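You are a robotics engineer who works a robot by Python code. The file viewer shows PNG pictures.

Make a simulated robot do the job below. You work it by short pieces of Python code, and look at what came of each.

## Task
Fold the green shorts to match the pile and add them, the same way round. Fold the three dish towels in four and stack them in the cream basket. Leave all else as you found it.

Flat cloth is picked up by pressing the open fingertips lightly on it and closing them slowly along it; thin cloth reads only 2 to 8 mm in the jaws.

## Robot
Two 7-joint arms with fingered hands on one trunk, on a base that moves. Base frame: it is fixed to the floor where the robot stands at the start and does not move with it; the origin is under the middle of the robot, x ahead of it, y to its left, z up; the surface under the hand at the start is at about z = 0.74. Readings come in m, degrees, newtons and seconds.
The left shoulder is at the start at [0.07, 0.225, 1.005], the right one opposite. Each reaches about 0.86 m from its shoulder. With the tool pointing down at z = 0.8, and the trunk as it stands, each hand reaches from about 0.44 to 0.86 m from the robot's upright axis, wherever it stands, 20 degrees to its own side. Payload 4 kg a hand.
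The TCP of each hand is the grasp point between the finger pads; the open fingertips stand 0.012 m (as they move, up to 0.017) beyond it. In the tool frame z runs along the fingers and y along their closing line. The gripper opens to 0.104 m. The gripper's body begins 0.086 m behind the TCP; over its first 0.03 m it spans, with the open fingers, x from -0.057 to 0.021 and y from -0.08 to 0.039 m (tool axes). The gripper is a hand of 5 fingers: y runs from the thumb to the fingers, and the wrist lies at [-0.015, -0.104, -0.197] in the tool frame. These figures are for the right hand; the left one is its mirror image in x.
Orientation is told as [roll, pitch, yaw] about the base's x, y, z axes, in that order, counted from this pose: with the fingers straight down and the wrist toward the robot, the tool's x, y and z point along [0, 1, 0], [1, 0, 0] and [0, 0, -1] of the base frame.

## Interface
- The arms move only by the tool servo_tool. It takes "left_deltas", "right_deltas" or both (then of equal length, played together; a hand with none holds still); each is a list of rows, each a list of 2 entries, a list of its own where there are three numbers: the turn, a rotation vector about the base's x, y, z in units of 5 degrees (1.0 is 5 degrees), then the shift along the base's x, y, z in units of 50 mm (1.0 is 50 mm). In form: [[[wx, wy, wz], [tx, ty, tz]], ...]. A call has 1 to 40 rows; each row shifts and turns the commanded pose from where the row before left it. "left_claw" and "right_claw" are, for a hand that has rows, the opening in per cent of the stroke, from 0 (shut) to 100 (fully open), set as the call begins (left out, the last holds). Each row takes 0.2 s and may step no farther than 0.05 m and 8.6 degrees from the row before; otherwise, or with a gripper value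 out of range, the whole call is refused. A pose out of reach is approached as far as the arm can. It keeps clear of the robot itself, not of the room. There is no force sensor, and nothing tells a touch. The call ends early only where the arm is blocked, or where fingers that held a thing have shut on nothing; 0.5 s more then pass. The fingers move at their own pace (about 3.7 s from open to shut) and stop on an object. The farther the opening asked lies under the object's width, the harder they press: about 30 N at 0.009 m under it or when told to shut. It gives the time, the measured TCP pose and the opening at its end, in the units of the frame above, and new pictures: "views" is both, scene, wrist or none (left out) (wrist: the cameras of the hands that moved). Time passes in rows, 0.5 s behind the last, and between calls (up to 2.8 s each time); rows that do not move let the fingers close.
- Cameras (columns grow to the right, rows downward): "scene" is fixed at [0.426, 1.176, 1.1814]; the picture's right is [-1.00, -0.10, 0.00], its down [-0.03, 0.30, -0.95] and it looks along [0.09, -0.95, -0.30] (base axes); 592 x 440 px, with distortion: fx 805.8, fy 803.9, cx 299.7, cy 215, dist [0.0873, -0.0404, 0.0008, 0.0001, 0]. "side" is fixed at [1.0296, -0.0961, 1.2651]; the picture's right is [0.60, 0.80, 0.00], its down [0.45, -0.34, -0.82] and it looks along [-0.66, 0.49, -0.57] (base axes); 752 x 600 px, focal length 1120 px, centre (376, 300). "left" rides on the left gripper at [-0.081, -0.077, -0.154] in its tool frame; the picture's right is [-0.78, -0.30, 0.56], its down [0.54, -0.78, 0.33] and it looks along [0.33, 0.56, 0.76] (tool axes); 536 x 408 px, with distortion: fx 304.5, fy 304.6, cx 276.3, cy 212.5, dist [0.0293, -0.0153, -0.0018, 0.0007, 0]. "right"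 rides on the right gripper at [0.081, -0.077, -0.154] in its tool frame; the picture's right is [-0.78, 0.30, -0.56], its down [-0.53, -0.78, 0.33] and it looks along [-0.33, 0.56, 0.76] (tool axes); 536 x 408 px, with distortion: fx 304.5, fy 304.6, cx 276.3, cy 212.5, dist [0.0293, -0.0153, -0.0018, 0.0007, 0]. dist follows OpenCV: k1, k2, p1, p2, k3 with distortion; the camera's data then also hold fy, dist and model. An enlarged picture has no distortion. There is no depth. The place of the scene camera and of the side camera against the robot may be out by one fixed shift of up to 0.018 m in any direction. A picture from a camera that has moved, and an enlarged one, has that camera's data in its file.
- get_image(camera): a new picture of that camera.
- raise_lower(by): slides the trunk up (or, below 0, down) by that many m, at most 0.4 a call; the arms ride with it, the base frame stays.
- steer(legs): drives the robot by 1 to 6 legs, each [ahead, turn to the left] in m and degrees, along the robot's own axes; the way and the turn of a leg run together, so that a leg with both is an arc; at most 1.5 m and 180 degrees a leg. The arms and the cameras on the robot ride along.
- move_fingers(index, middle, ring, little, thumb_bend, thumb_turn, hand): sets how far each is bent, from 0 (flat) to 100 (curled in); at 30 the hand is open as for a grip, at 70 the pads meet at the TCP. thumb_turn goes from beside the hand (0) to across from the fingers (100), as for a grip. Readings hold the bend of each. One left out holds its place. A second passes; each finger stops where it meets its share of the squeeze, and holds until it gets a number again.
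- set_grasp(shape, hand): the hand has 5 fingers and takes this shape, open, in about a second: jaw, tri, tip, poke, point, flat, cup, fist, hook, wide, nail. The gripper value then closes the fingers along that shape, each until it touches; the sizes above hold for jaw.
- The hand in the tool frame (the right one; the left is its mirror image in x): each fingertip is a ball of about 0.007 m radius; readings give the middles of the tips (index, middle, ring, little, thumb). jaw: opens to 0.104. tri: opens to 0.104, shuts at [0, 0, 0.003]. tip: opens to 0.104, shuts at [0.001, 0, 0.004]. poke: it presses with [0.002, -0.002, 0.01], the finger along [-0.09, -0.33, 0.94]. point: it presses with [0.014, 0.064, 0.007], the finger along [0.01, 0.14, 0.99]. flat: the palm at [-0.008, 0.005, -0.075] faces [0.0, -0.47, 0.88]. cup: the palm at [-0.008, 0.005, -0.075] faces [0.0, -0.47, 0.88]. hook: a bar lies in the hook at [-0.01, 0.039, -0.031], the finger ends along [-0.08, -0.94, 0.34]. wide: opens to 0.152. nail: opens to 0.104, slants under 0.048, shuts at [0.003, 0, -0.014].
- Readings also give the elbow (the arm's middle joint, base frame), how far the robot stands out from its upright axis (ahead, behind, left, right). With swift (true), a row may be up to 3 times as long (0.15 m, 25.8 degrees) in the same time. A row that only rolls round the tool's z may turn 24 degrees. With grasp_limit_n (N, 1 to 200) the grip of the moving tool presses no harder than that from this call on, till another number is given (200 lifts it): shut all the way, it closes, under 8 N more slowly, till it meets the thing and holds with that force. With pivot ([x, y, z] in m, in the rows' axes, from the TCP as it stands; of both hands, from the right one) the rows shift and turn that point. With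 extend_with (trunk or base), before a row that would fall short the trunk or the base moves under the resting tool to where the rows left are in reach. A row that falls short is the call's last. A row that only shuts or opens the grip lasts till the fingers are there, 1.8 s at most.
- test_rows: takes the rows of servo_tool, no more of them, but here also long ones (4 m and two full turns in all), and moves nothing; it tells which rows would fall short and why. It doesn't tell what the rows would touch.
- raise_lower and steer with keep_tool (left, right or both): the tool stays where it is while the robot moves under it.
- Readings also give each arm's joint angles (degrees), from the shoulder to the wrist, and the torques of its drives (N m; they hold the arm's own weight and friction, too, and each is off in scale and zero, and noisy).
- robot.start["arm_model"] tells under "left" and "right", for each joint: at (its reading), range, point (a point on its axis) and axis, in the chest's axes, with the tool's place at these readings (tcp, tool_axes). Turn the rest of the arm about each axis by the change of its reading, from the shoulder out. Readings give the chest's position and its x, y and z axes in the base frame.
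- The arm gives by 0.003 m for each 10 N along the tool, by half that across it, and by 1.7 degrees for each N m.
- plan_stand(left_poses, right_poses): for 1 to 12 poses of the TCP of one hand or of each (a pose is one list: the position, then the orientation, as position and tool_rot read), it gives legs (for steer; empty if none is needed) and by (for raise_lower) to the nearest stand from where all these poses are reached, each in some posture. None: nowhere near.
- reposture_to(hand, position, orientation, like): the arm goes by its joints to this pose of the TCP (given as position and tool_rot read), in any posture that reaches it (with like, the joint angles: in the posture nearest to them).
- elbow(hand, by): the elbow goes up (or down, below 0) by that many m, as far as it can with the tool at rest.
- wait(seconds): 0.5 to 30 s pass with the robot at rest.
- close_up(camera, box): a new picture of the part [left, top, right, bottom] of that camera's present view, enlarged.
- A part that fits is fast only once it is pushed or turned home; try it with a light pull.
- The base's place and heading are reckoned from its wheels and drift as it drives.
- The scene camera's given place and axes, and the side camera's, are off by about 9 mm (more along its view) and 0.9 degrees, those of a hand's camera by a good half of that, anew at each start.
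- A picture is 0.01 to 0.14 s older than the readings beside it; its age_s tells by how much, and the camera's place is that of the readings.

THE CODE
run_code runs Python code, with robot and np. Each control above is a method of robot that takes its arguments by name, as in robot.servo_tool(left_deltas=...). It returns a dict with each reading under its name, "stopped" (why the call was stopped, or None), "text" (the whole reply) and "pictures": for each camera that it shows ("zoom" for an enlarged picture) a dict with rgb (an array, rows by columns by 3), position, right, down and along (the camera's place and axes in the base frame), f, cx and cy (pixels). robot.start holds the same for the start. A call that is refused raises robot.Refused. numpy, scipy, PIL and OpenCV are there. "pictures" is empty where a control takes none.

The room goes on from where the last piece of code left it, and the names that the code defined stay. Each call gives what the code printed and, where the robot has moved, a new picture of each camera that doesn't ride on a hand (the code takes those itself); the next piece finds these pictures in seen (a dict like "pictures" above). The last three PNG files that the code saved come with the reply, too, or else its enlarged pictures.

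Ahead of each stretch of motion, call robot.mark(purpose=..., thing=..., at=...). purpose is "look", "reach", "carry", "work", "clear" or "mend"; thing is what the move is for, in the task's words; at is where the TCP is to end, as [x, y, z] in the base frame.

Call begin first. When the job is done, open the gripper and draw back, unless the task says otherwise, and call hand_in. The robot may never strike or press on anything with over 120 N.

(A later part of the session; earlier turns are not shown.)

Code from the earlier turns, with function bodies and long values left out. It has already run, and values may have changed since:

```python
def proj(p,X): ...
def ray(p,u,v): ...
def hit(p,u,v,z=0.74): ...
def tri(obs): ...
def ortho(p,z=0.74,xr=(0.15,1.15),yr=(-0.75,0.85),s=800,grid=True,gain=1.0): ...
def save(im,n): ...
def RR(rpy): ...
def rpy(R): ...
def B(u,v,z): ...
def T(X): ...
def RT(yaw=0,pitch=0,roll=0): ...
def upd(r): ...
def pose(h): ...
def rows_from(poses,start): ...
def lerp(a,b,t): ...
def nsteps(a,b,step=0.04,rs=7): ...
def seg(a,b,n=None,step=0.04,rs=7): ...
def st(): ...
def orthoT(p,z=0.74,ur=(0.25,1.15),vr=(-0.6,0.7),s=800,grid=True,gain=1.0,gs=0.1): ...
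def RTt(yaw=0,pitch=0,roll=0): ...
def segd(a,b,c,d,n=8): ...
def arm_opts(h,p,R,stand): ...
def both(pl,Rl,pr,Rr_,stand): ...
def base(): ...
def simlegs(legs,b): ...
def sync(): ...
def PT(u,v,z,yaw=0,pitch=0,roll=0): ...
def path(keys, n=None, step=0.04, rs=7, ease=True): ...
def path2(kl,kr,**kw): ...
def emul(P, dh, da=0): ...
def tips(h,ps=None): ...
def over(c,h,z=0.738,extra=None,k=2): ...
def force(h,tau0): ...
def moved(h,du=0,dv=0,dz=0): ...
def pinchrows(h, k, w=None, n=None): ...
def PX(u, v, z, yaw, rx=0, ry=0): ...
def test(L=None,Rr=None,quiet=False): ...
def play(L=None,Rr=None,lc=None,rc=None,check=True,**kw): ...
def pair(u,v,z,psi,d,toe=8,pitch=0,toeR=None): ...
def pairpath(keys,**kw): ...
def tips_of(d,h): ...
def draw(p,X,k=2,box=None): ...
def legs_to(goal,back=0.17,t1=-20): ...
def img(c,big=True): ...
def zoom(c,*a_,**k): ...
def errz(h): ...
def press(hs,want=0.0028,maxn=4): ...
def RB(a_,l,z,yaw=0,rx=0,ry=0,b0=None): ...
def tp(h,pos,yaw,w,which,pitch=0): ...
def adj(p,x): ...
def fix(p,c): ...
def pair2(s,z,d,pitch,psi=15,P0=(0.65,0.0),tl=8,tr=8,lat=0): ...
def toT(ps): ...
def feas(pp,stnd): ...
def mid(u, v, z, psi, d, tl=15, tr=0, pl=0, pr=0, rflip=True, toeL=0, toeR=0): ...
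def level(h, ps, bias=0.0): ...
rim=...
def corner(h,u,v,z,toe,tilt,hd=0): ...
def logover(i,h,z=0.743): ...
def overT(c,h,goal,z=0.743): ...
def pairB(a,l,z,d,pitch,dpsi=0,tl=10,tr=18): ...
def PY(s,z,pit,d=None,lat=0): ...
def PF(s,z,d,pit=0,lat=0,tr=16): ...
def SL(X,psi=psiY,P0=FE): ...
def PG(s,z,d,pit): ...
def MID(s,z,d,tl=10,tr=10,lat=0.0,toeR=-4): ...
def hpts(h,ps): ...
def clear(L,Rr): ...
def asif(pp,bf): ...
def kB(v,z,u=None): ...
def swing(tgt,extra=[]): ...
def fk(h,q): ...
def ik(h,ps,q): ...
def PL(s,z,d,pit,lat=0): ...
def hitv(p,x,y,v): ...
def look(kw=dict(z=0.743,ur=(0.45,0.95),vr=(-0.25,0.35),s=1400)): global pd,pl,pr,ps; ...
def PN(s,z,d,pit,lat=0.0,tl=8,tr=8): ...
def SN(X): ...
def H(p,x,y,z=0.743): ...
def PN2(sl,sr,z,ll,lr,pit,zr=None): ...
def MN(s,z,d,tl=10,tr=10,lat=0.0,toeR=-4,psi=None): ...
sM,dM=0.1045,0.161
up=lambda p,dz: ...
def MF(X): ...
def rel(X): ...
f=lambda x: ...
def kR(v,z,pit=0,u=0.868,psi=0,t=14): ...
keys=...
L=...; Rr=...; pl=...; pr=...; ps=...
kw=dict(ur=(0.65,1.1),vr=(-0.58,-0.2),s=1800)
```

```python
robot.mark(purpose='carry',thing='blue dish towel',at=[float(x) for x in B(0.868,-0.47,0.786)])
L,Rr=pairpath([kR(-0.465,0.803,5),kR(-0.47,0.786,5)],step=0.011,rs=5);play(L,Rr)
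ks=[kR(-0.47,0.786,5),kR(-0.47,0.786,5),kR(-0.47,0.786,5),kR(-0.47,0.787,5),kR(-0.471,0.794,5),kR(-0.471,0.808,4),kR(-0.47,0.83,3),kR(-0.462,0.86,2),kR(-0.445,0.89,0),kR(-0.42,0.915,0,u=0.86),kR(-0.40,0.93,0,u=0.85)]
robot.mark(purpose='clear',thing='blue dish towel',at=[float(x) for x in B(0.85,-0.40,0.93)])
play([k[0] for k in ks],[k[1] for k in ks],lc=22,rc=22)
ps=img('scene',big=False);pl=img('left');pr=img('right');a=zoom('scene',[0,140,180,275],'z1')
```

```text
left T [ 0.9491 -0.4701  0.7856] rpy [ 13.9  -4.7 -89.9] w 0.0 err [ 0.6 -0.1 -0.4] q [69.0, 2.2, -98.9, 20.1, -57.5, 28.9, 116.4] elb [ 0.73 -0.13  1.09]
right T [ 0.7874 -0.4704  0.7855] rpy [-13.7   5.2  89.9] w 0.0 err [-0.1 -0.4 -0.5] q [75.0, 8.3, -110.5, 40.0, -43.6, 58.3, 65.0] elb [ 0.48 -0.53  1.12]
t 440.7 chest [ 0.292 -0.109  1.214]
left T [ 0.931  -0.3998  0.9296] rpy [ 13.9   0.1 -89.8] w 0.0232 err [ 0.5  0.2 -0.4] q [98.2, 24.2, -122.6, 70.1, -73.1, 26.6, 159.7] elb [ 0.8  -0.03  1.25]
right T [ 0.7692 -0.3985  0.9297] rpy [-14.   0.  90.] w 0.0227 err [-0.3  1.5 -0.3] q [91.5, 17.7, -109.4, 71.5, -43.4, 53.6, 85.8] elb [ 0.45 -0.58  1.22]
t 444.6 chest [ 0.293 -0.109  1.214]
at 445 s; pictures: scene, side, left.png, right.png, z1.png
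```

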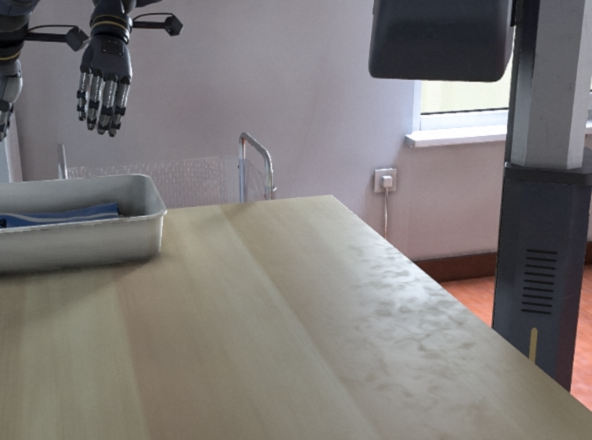

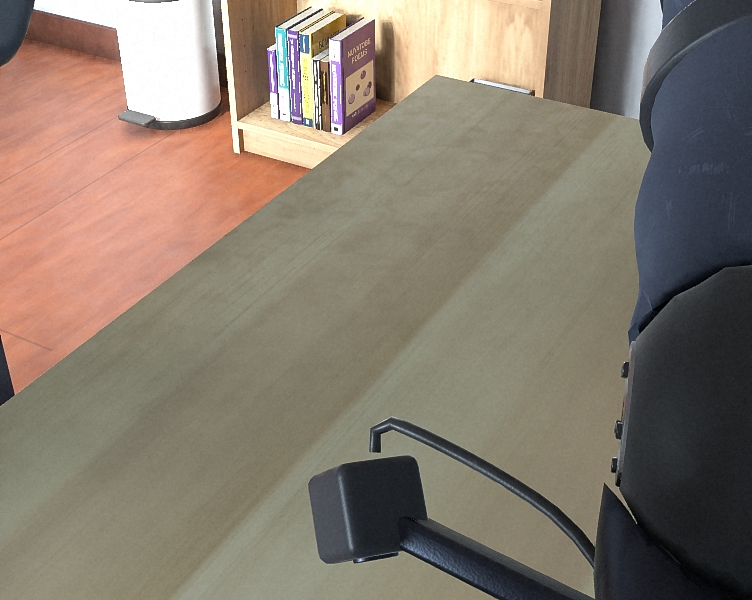

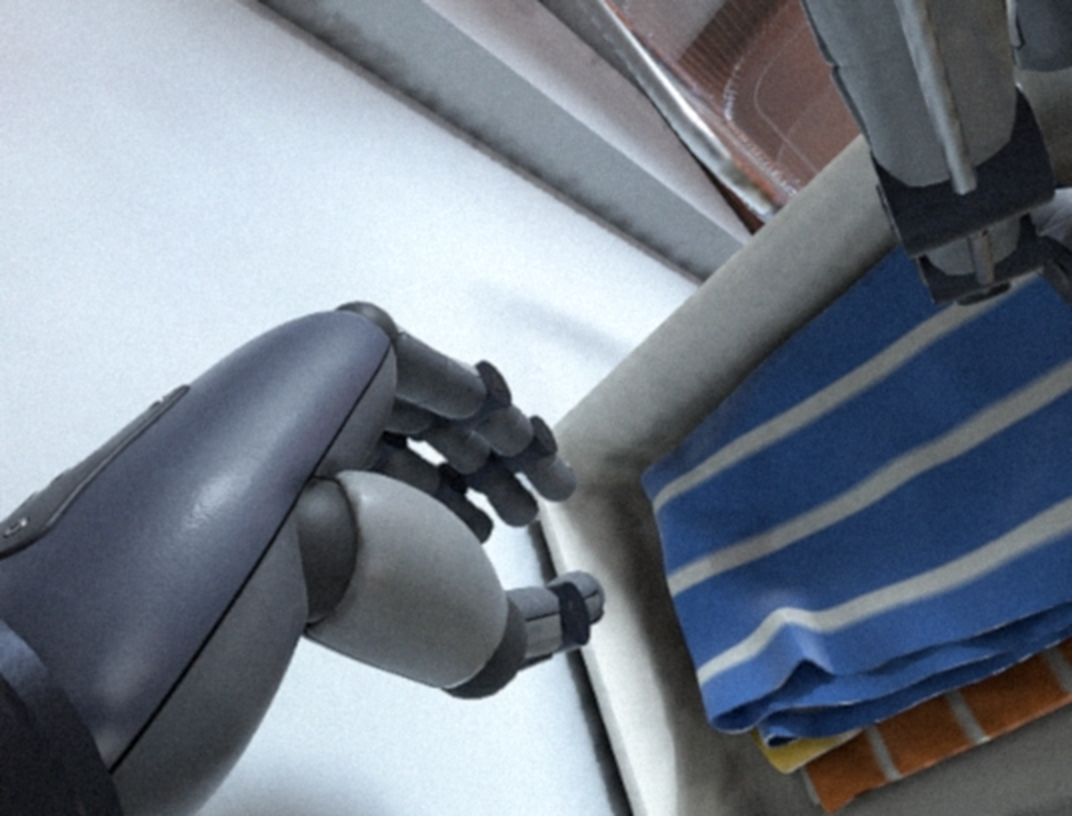

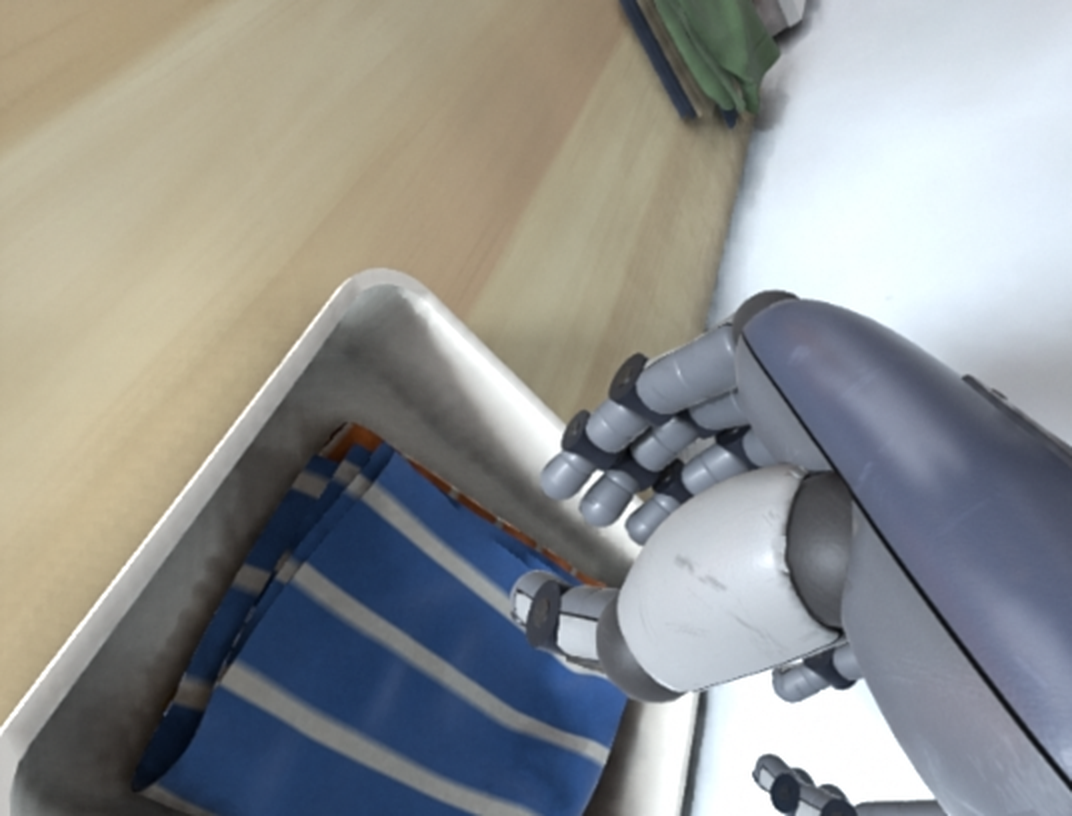

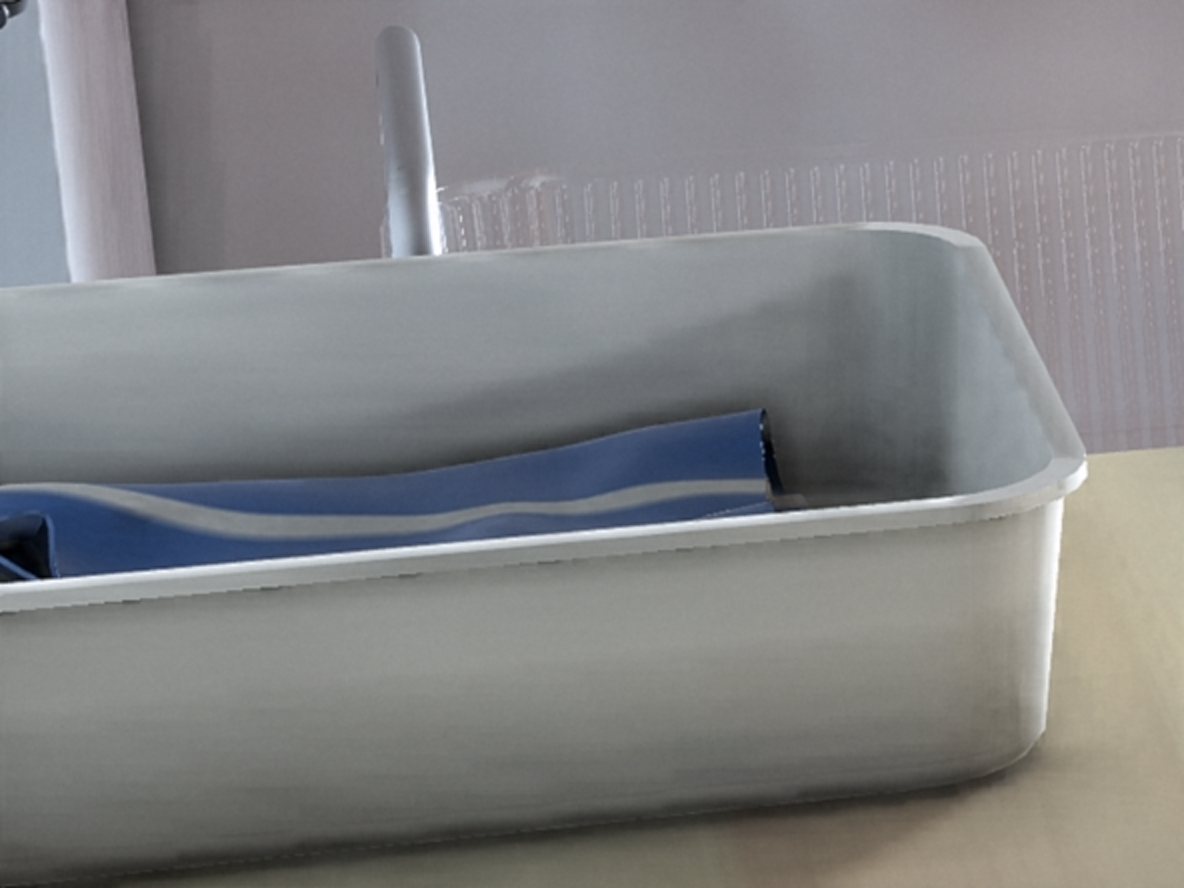

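```python
kw=dict(ur=(0.65,1.1),vr=(-0.58,-0.2),s=1800)
save(np.hstack([orthoT(pl,z=0.782,**kw),orthoT(pr,z=0.782,**kw)]),'o1')
b=zoom('left',[310,270,536,408],'z2')
X,e=tri([(pl,802/2,660/2),(a,45,515)]);print('pucker top',T(X).round(3),e)
X,e=tri([(pr,138/2,788/2),(a,763,410)]);print('near fold top',T(X).round(3),e)
c=zoom('right',[40,190,330,408],'z3')
```

```text
pucker top [ 0.936 -0.356  0.805] [0.0002, 0.0002]
near fold top [ 0.758 -0.503  0.77 ] [0.0052, 0.0052]
at 445 s; pictures: o1.png, z2.png, z3.png
```

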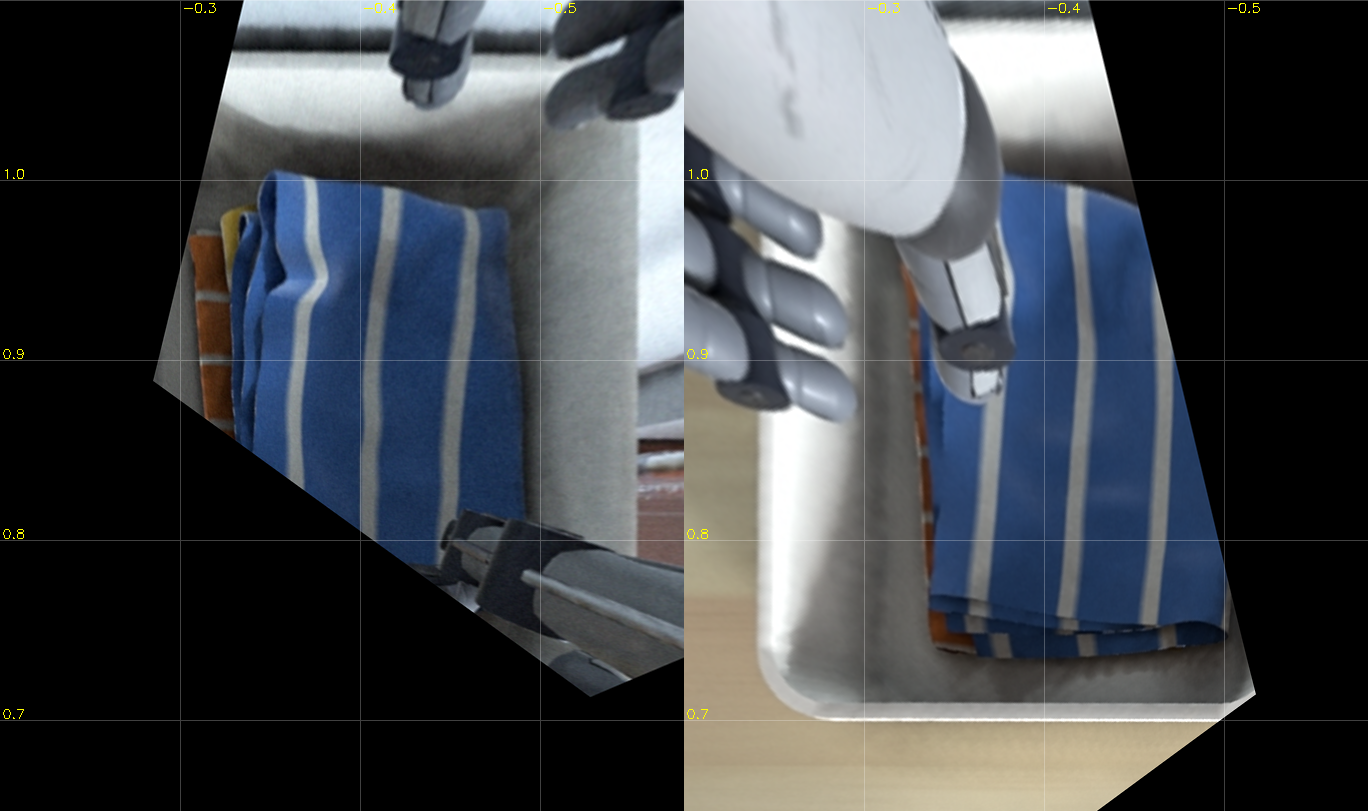

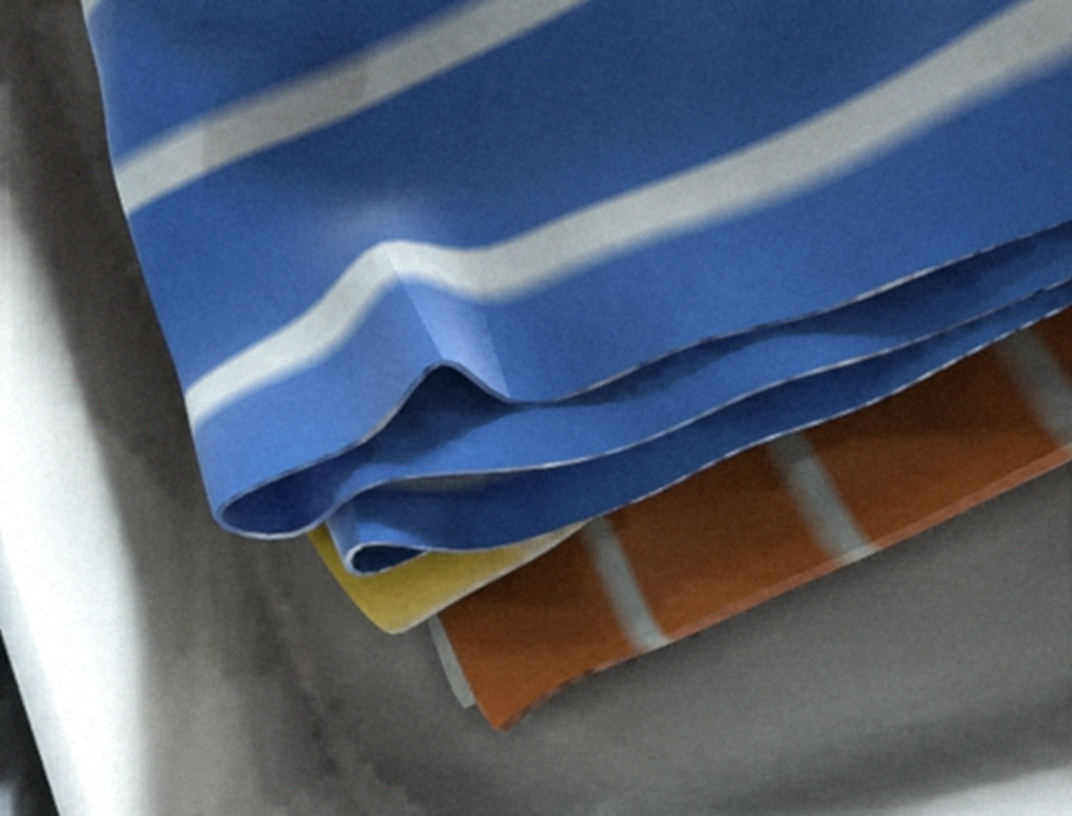

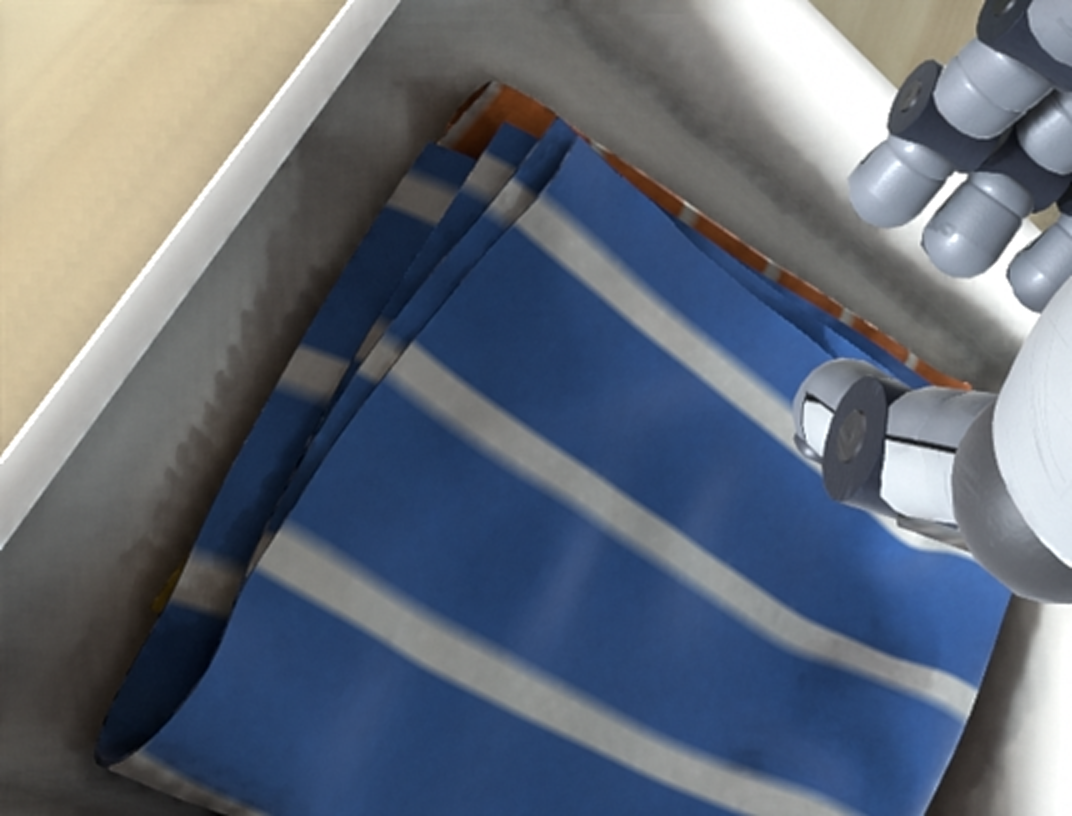

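```python
gl=PT(0.72,-0.13,1.02,yaw=-45);gr=PT(0.60,-0.40,1.02,yaw=35)
L,Rr=pairpath([[gl,gr]],step=0.03,rs=6);print(len(L),test(L,Rr),clear(L,Rr))
robot.mark(purpose='clear',thing='dish towels',at=[float(x) for x in (gl[0]+gr[0])/2])
play(L,Rr,lc=100,rc=100)
ps=img('scene',big=False);pd=img('side',big=False);pl=img('left');pr=img('right')
c=zoom('side',[640,120,752,340],'z3')
```

```text
left hand would fall short: row 10, 11, 12, 13, 14 (row 10: joint 6, 7 at its end (1 is at the shoulder); short by 0.015 m and 2.0 degrees; the last pose is in reach with the trunk moved by -0.15 m; with extend_with the robot looks for a place from which the rows are in reach)
14 False [0.094, 0.103, 0.115, 0.128, 0.136, 0.15, 0.168, 0.188, 0.209, 0.229, 0.247, 0.261, 0.268, 0.272]
left hand would fall short: row 10, 11, 12, 13, 14 (row 10: joint 6, 7 at its end (1 is at the shoulder); short by 0.015 m and 2.0 degrees; the last pose is in reach with the trunk moved by -0.15 m; with extend_with the robot looks for a place from which the rows are in reach)
Traceback (most recent call last):
  File "code176", line 4, in <module>
    play(L,Rr,lc=100,rc=100)
    ~~~~^^^^^^^^^^^^^^^^^^^^
  File "code31", line 12, in play
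    if check and not test(L,Rr,True): raise RuntimeError('would fall short; nothing moved')
                                      ^^^^^^^^^^^^^^^^^^^^^^^^^^^^^^^^^^^^^^^^^^^^^^^^^^^^^
RuntimeError: would fall short; nothing moved
at 445 s; pictures: scene, side
```

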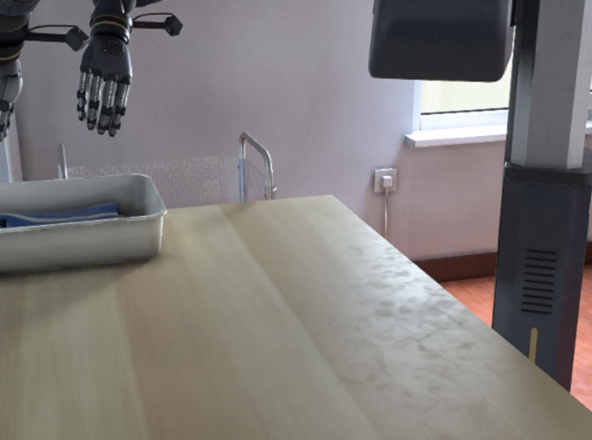

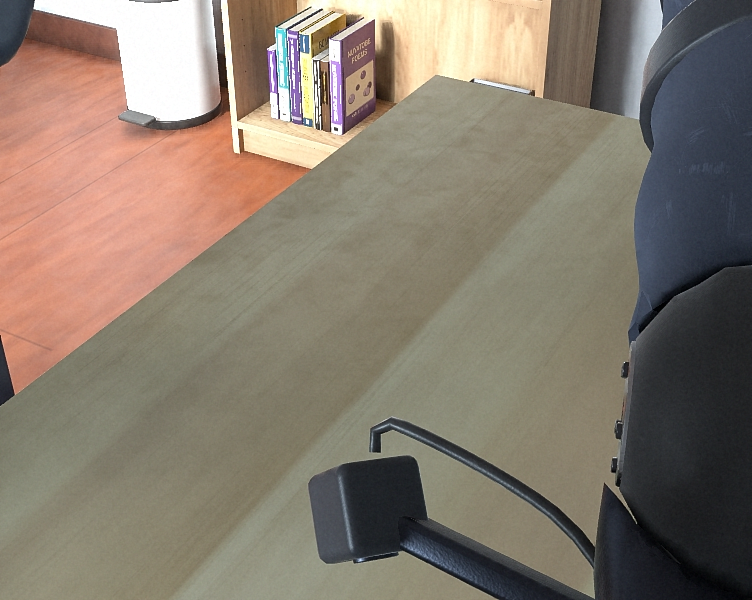

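```python
gr=PT(0.62,-0.40,1.01,yaw=60)
ok=None
for gl in [PT(0.80,-0.17,1.02,yaw=-50,pitch=20),PT(0.82,-0.20,1.02,yaw=-55,pitch=20),PT(0.82,-0.22,1.01,yaw=-65,pitch=10),PT(0.85,-0.25,1.01,yaw=-70,pitch=10)]:
    L,Rr=pairpath([[gl,gr]],step=0.028,rs=6)
    if test(L,Rr): ok=gl;break
if ok:
    print(T(ok[0]),len(L),clear(L,Rr))
    robot.mark(purpose='clear',thing='dish towels',at=[float(x) for x in (ok[0]+gr[0])/2])
    play(L,Rr,lc=100,rc=100)
    ps=img('scene',big=False);pd=img('side',big=False);pl=img('left');pr=img('right')
    c=zoom('side',[640,120,752,340],'z3')
```

```text
left hand would fall short: row 8, 9, 10, 11, 12 (row 8: joint 6, 7 at its end (1 is at the shoulder); short by 0.012 m and 2.0 degrees; another posture of the arm reaches the last pose; with extend_with the robot looks for a place from which the rows are in reach)
left hand would fall short: row 8, 9, 10, 11 (row 8: joint 6, 7 at its end (1 is at the shoulder); short by 0.013 m and 2.0 degrees; another posture of the arm reaches the last pose; with extend_with the robot looks for a place from which the rows are in reach)
left hand would fall short: row 9, 10 (row 9: joint 6, 7 at its end (1 is at the shoulder); short by 0.006 m and 1.0 degrees; another posture of the arm reaches the last pose; with extend_with the robot looks for a place from which the rows are in reach)
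every row is in reach
[ 0.85 -0.25  1.01] 8 [0.098, 0.111, 0.127, 0.147, 0.168, 0.187, 0.203, 0.217]
left T [ 0.8504 -0.2504  1.0105] rpy [  0.   10.  -69.8] w 0.095 err [ 0.4 -0.4  0.5] q [43.4, 18.4, -13.2, 103.6, -139.1, 113.0, 172.7] elb [ 0.72 -0.    1.  ]
right T [ 0.6196 -0.3996  1.0099] rpy [ 0.2 -0.1 60.3] w 0.0956 err [-0.4  0.4 -0.1] q [118.6, 37.5, -127.0, 112.4, -44.2, 36.0, 130.2] elb [ 0.33 -0.63  1.33]
t 449.5 chest [ 0.293 -0.109  1.212]
at 451 s; pictures: scene, side, left.png, right.png, z3.png
```

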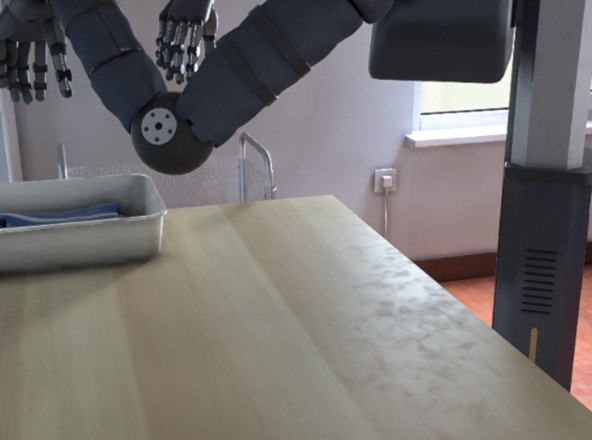

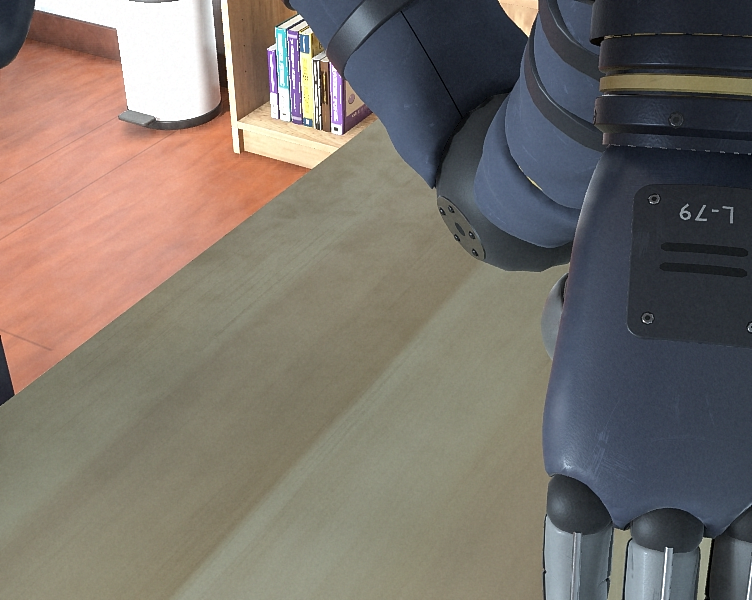

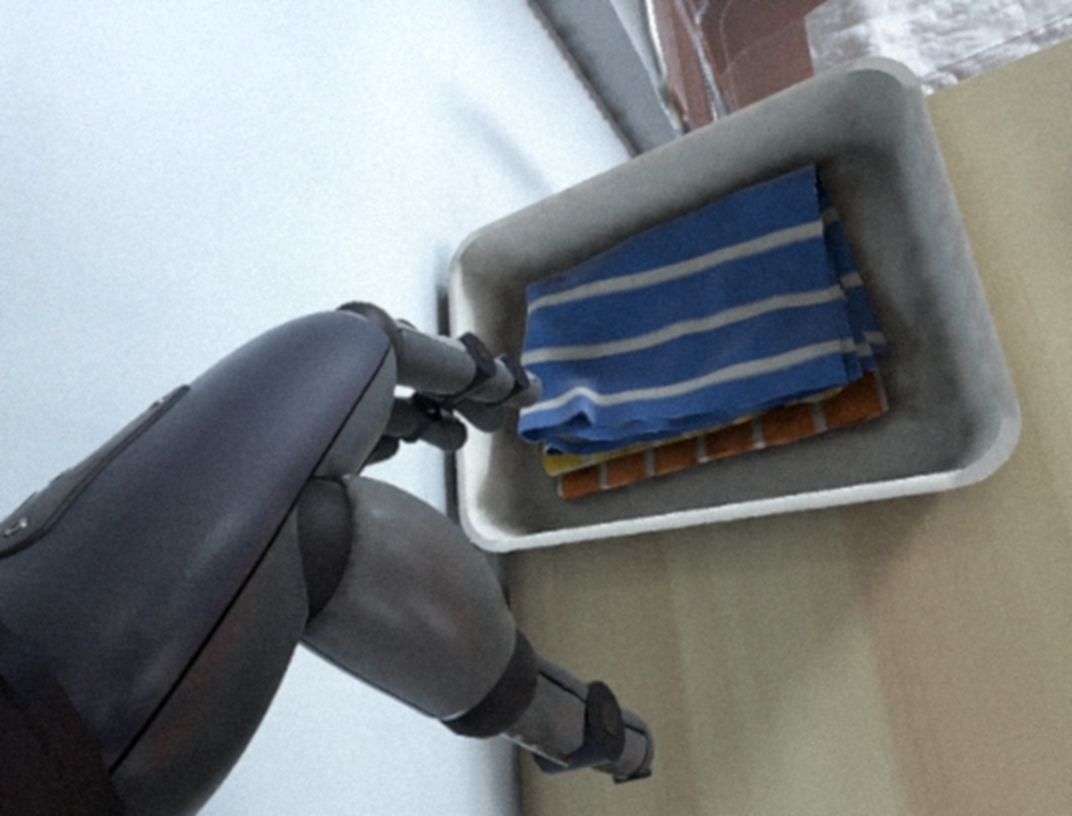

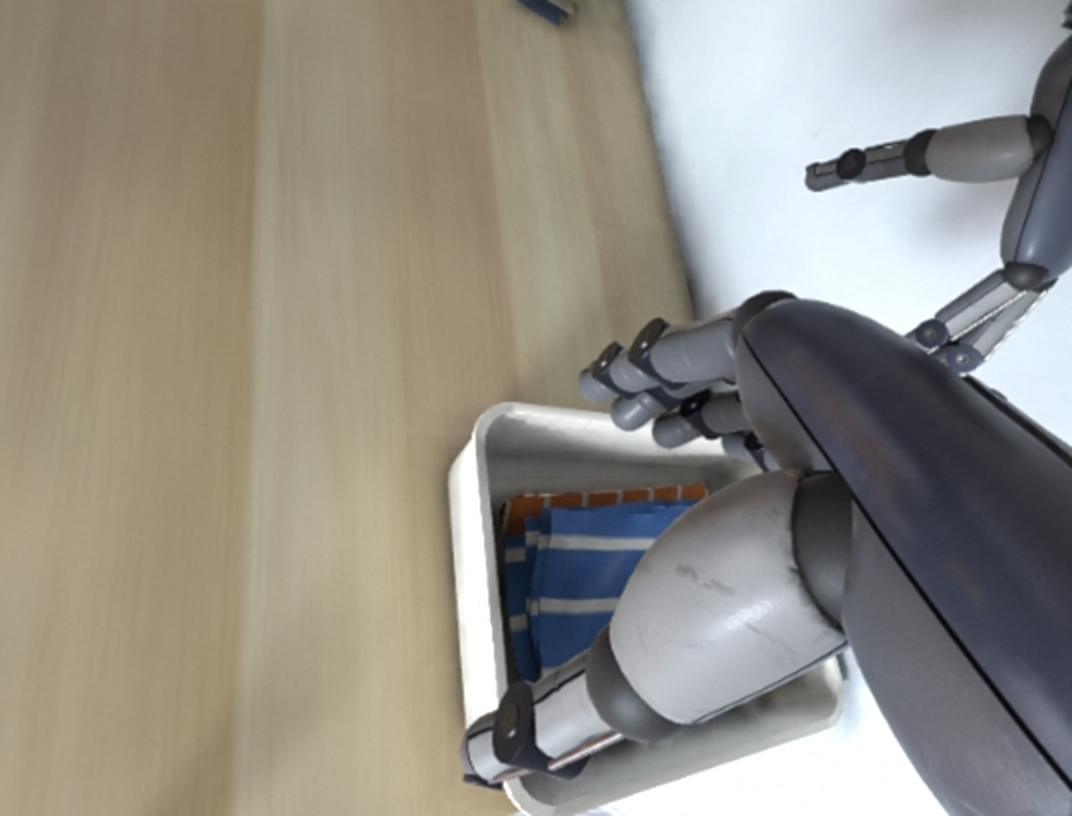

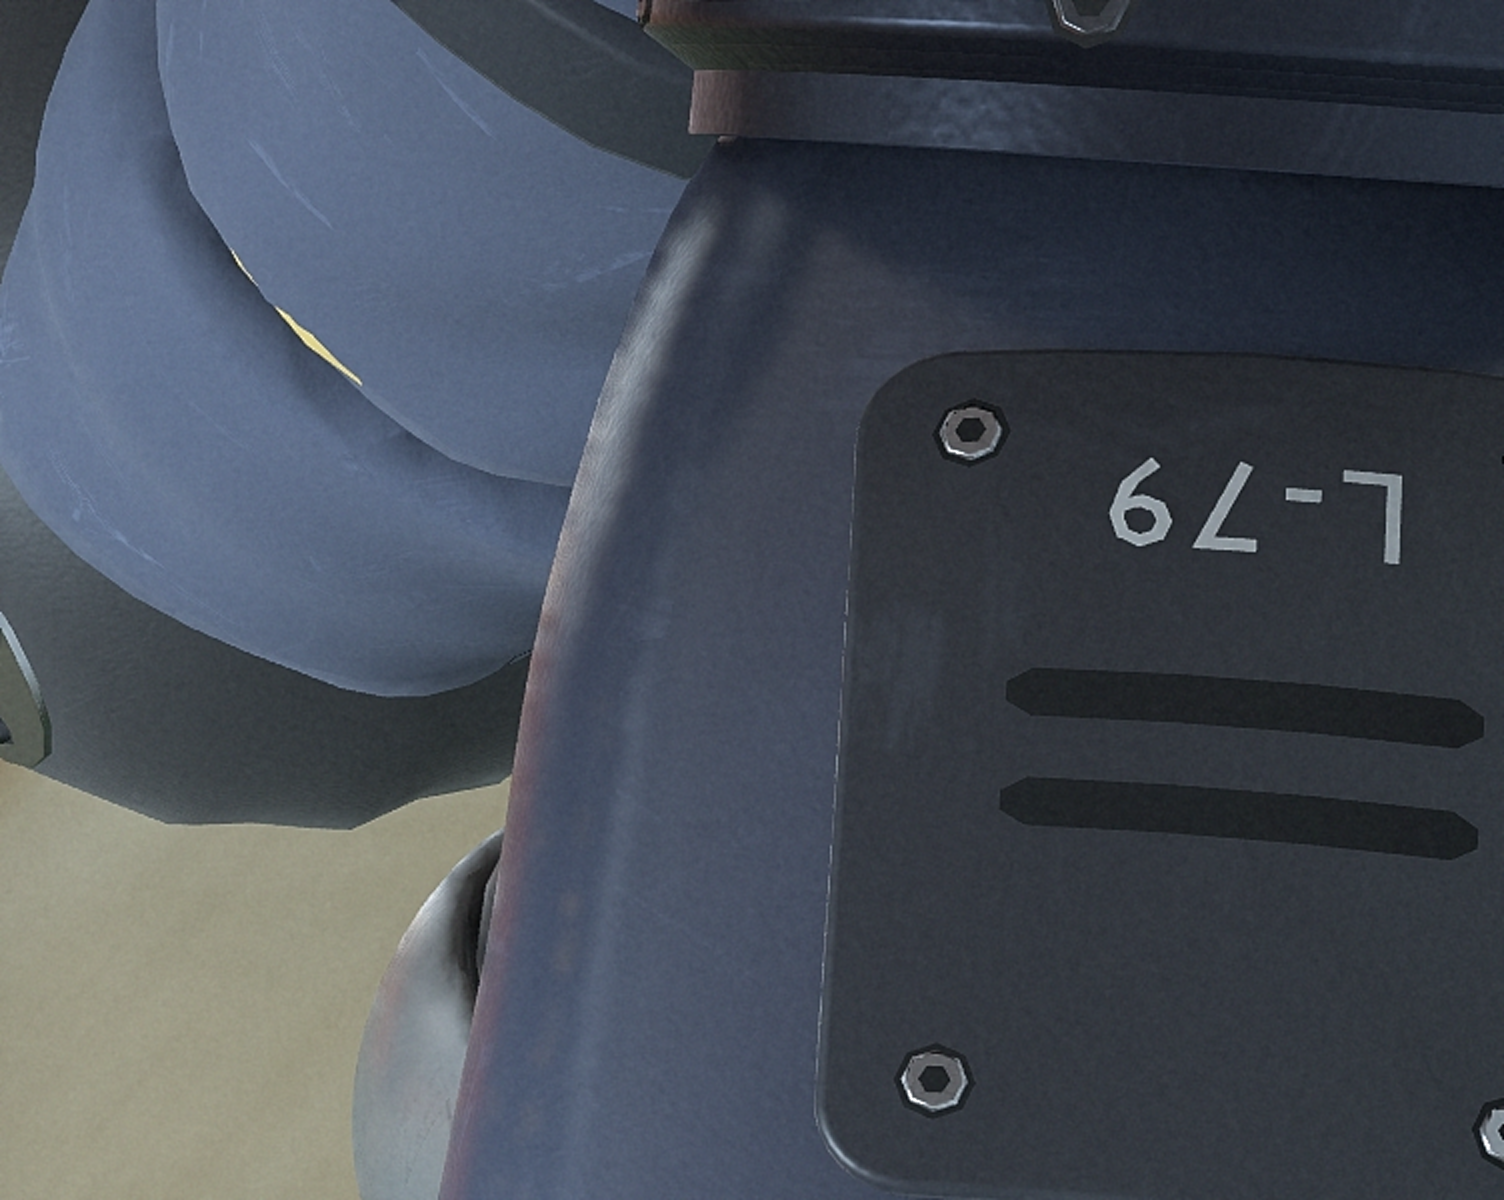

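Request:
hand_in()

```text
Handed in.
```

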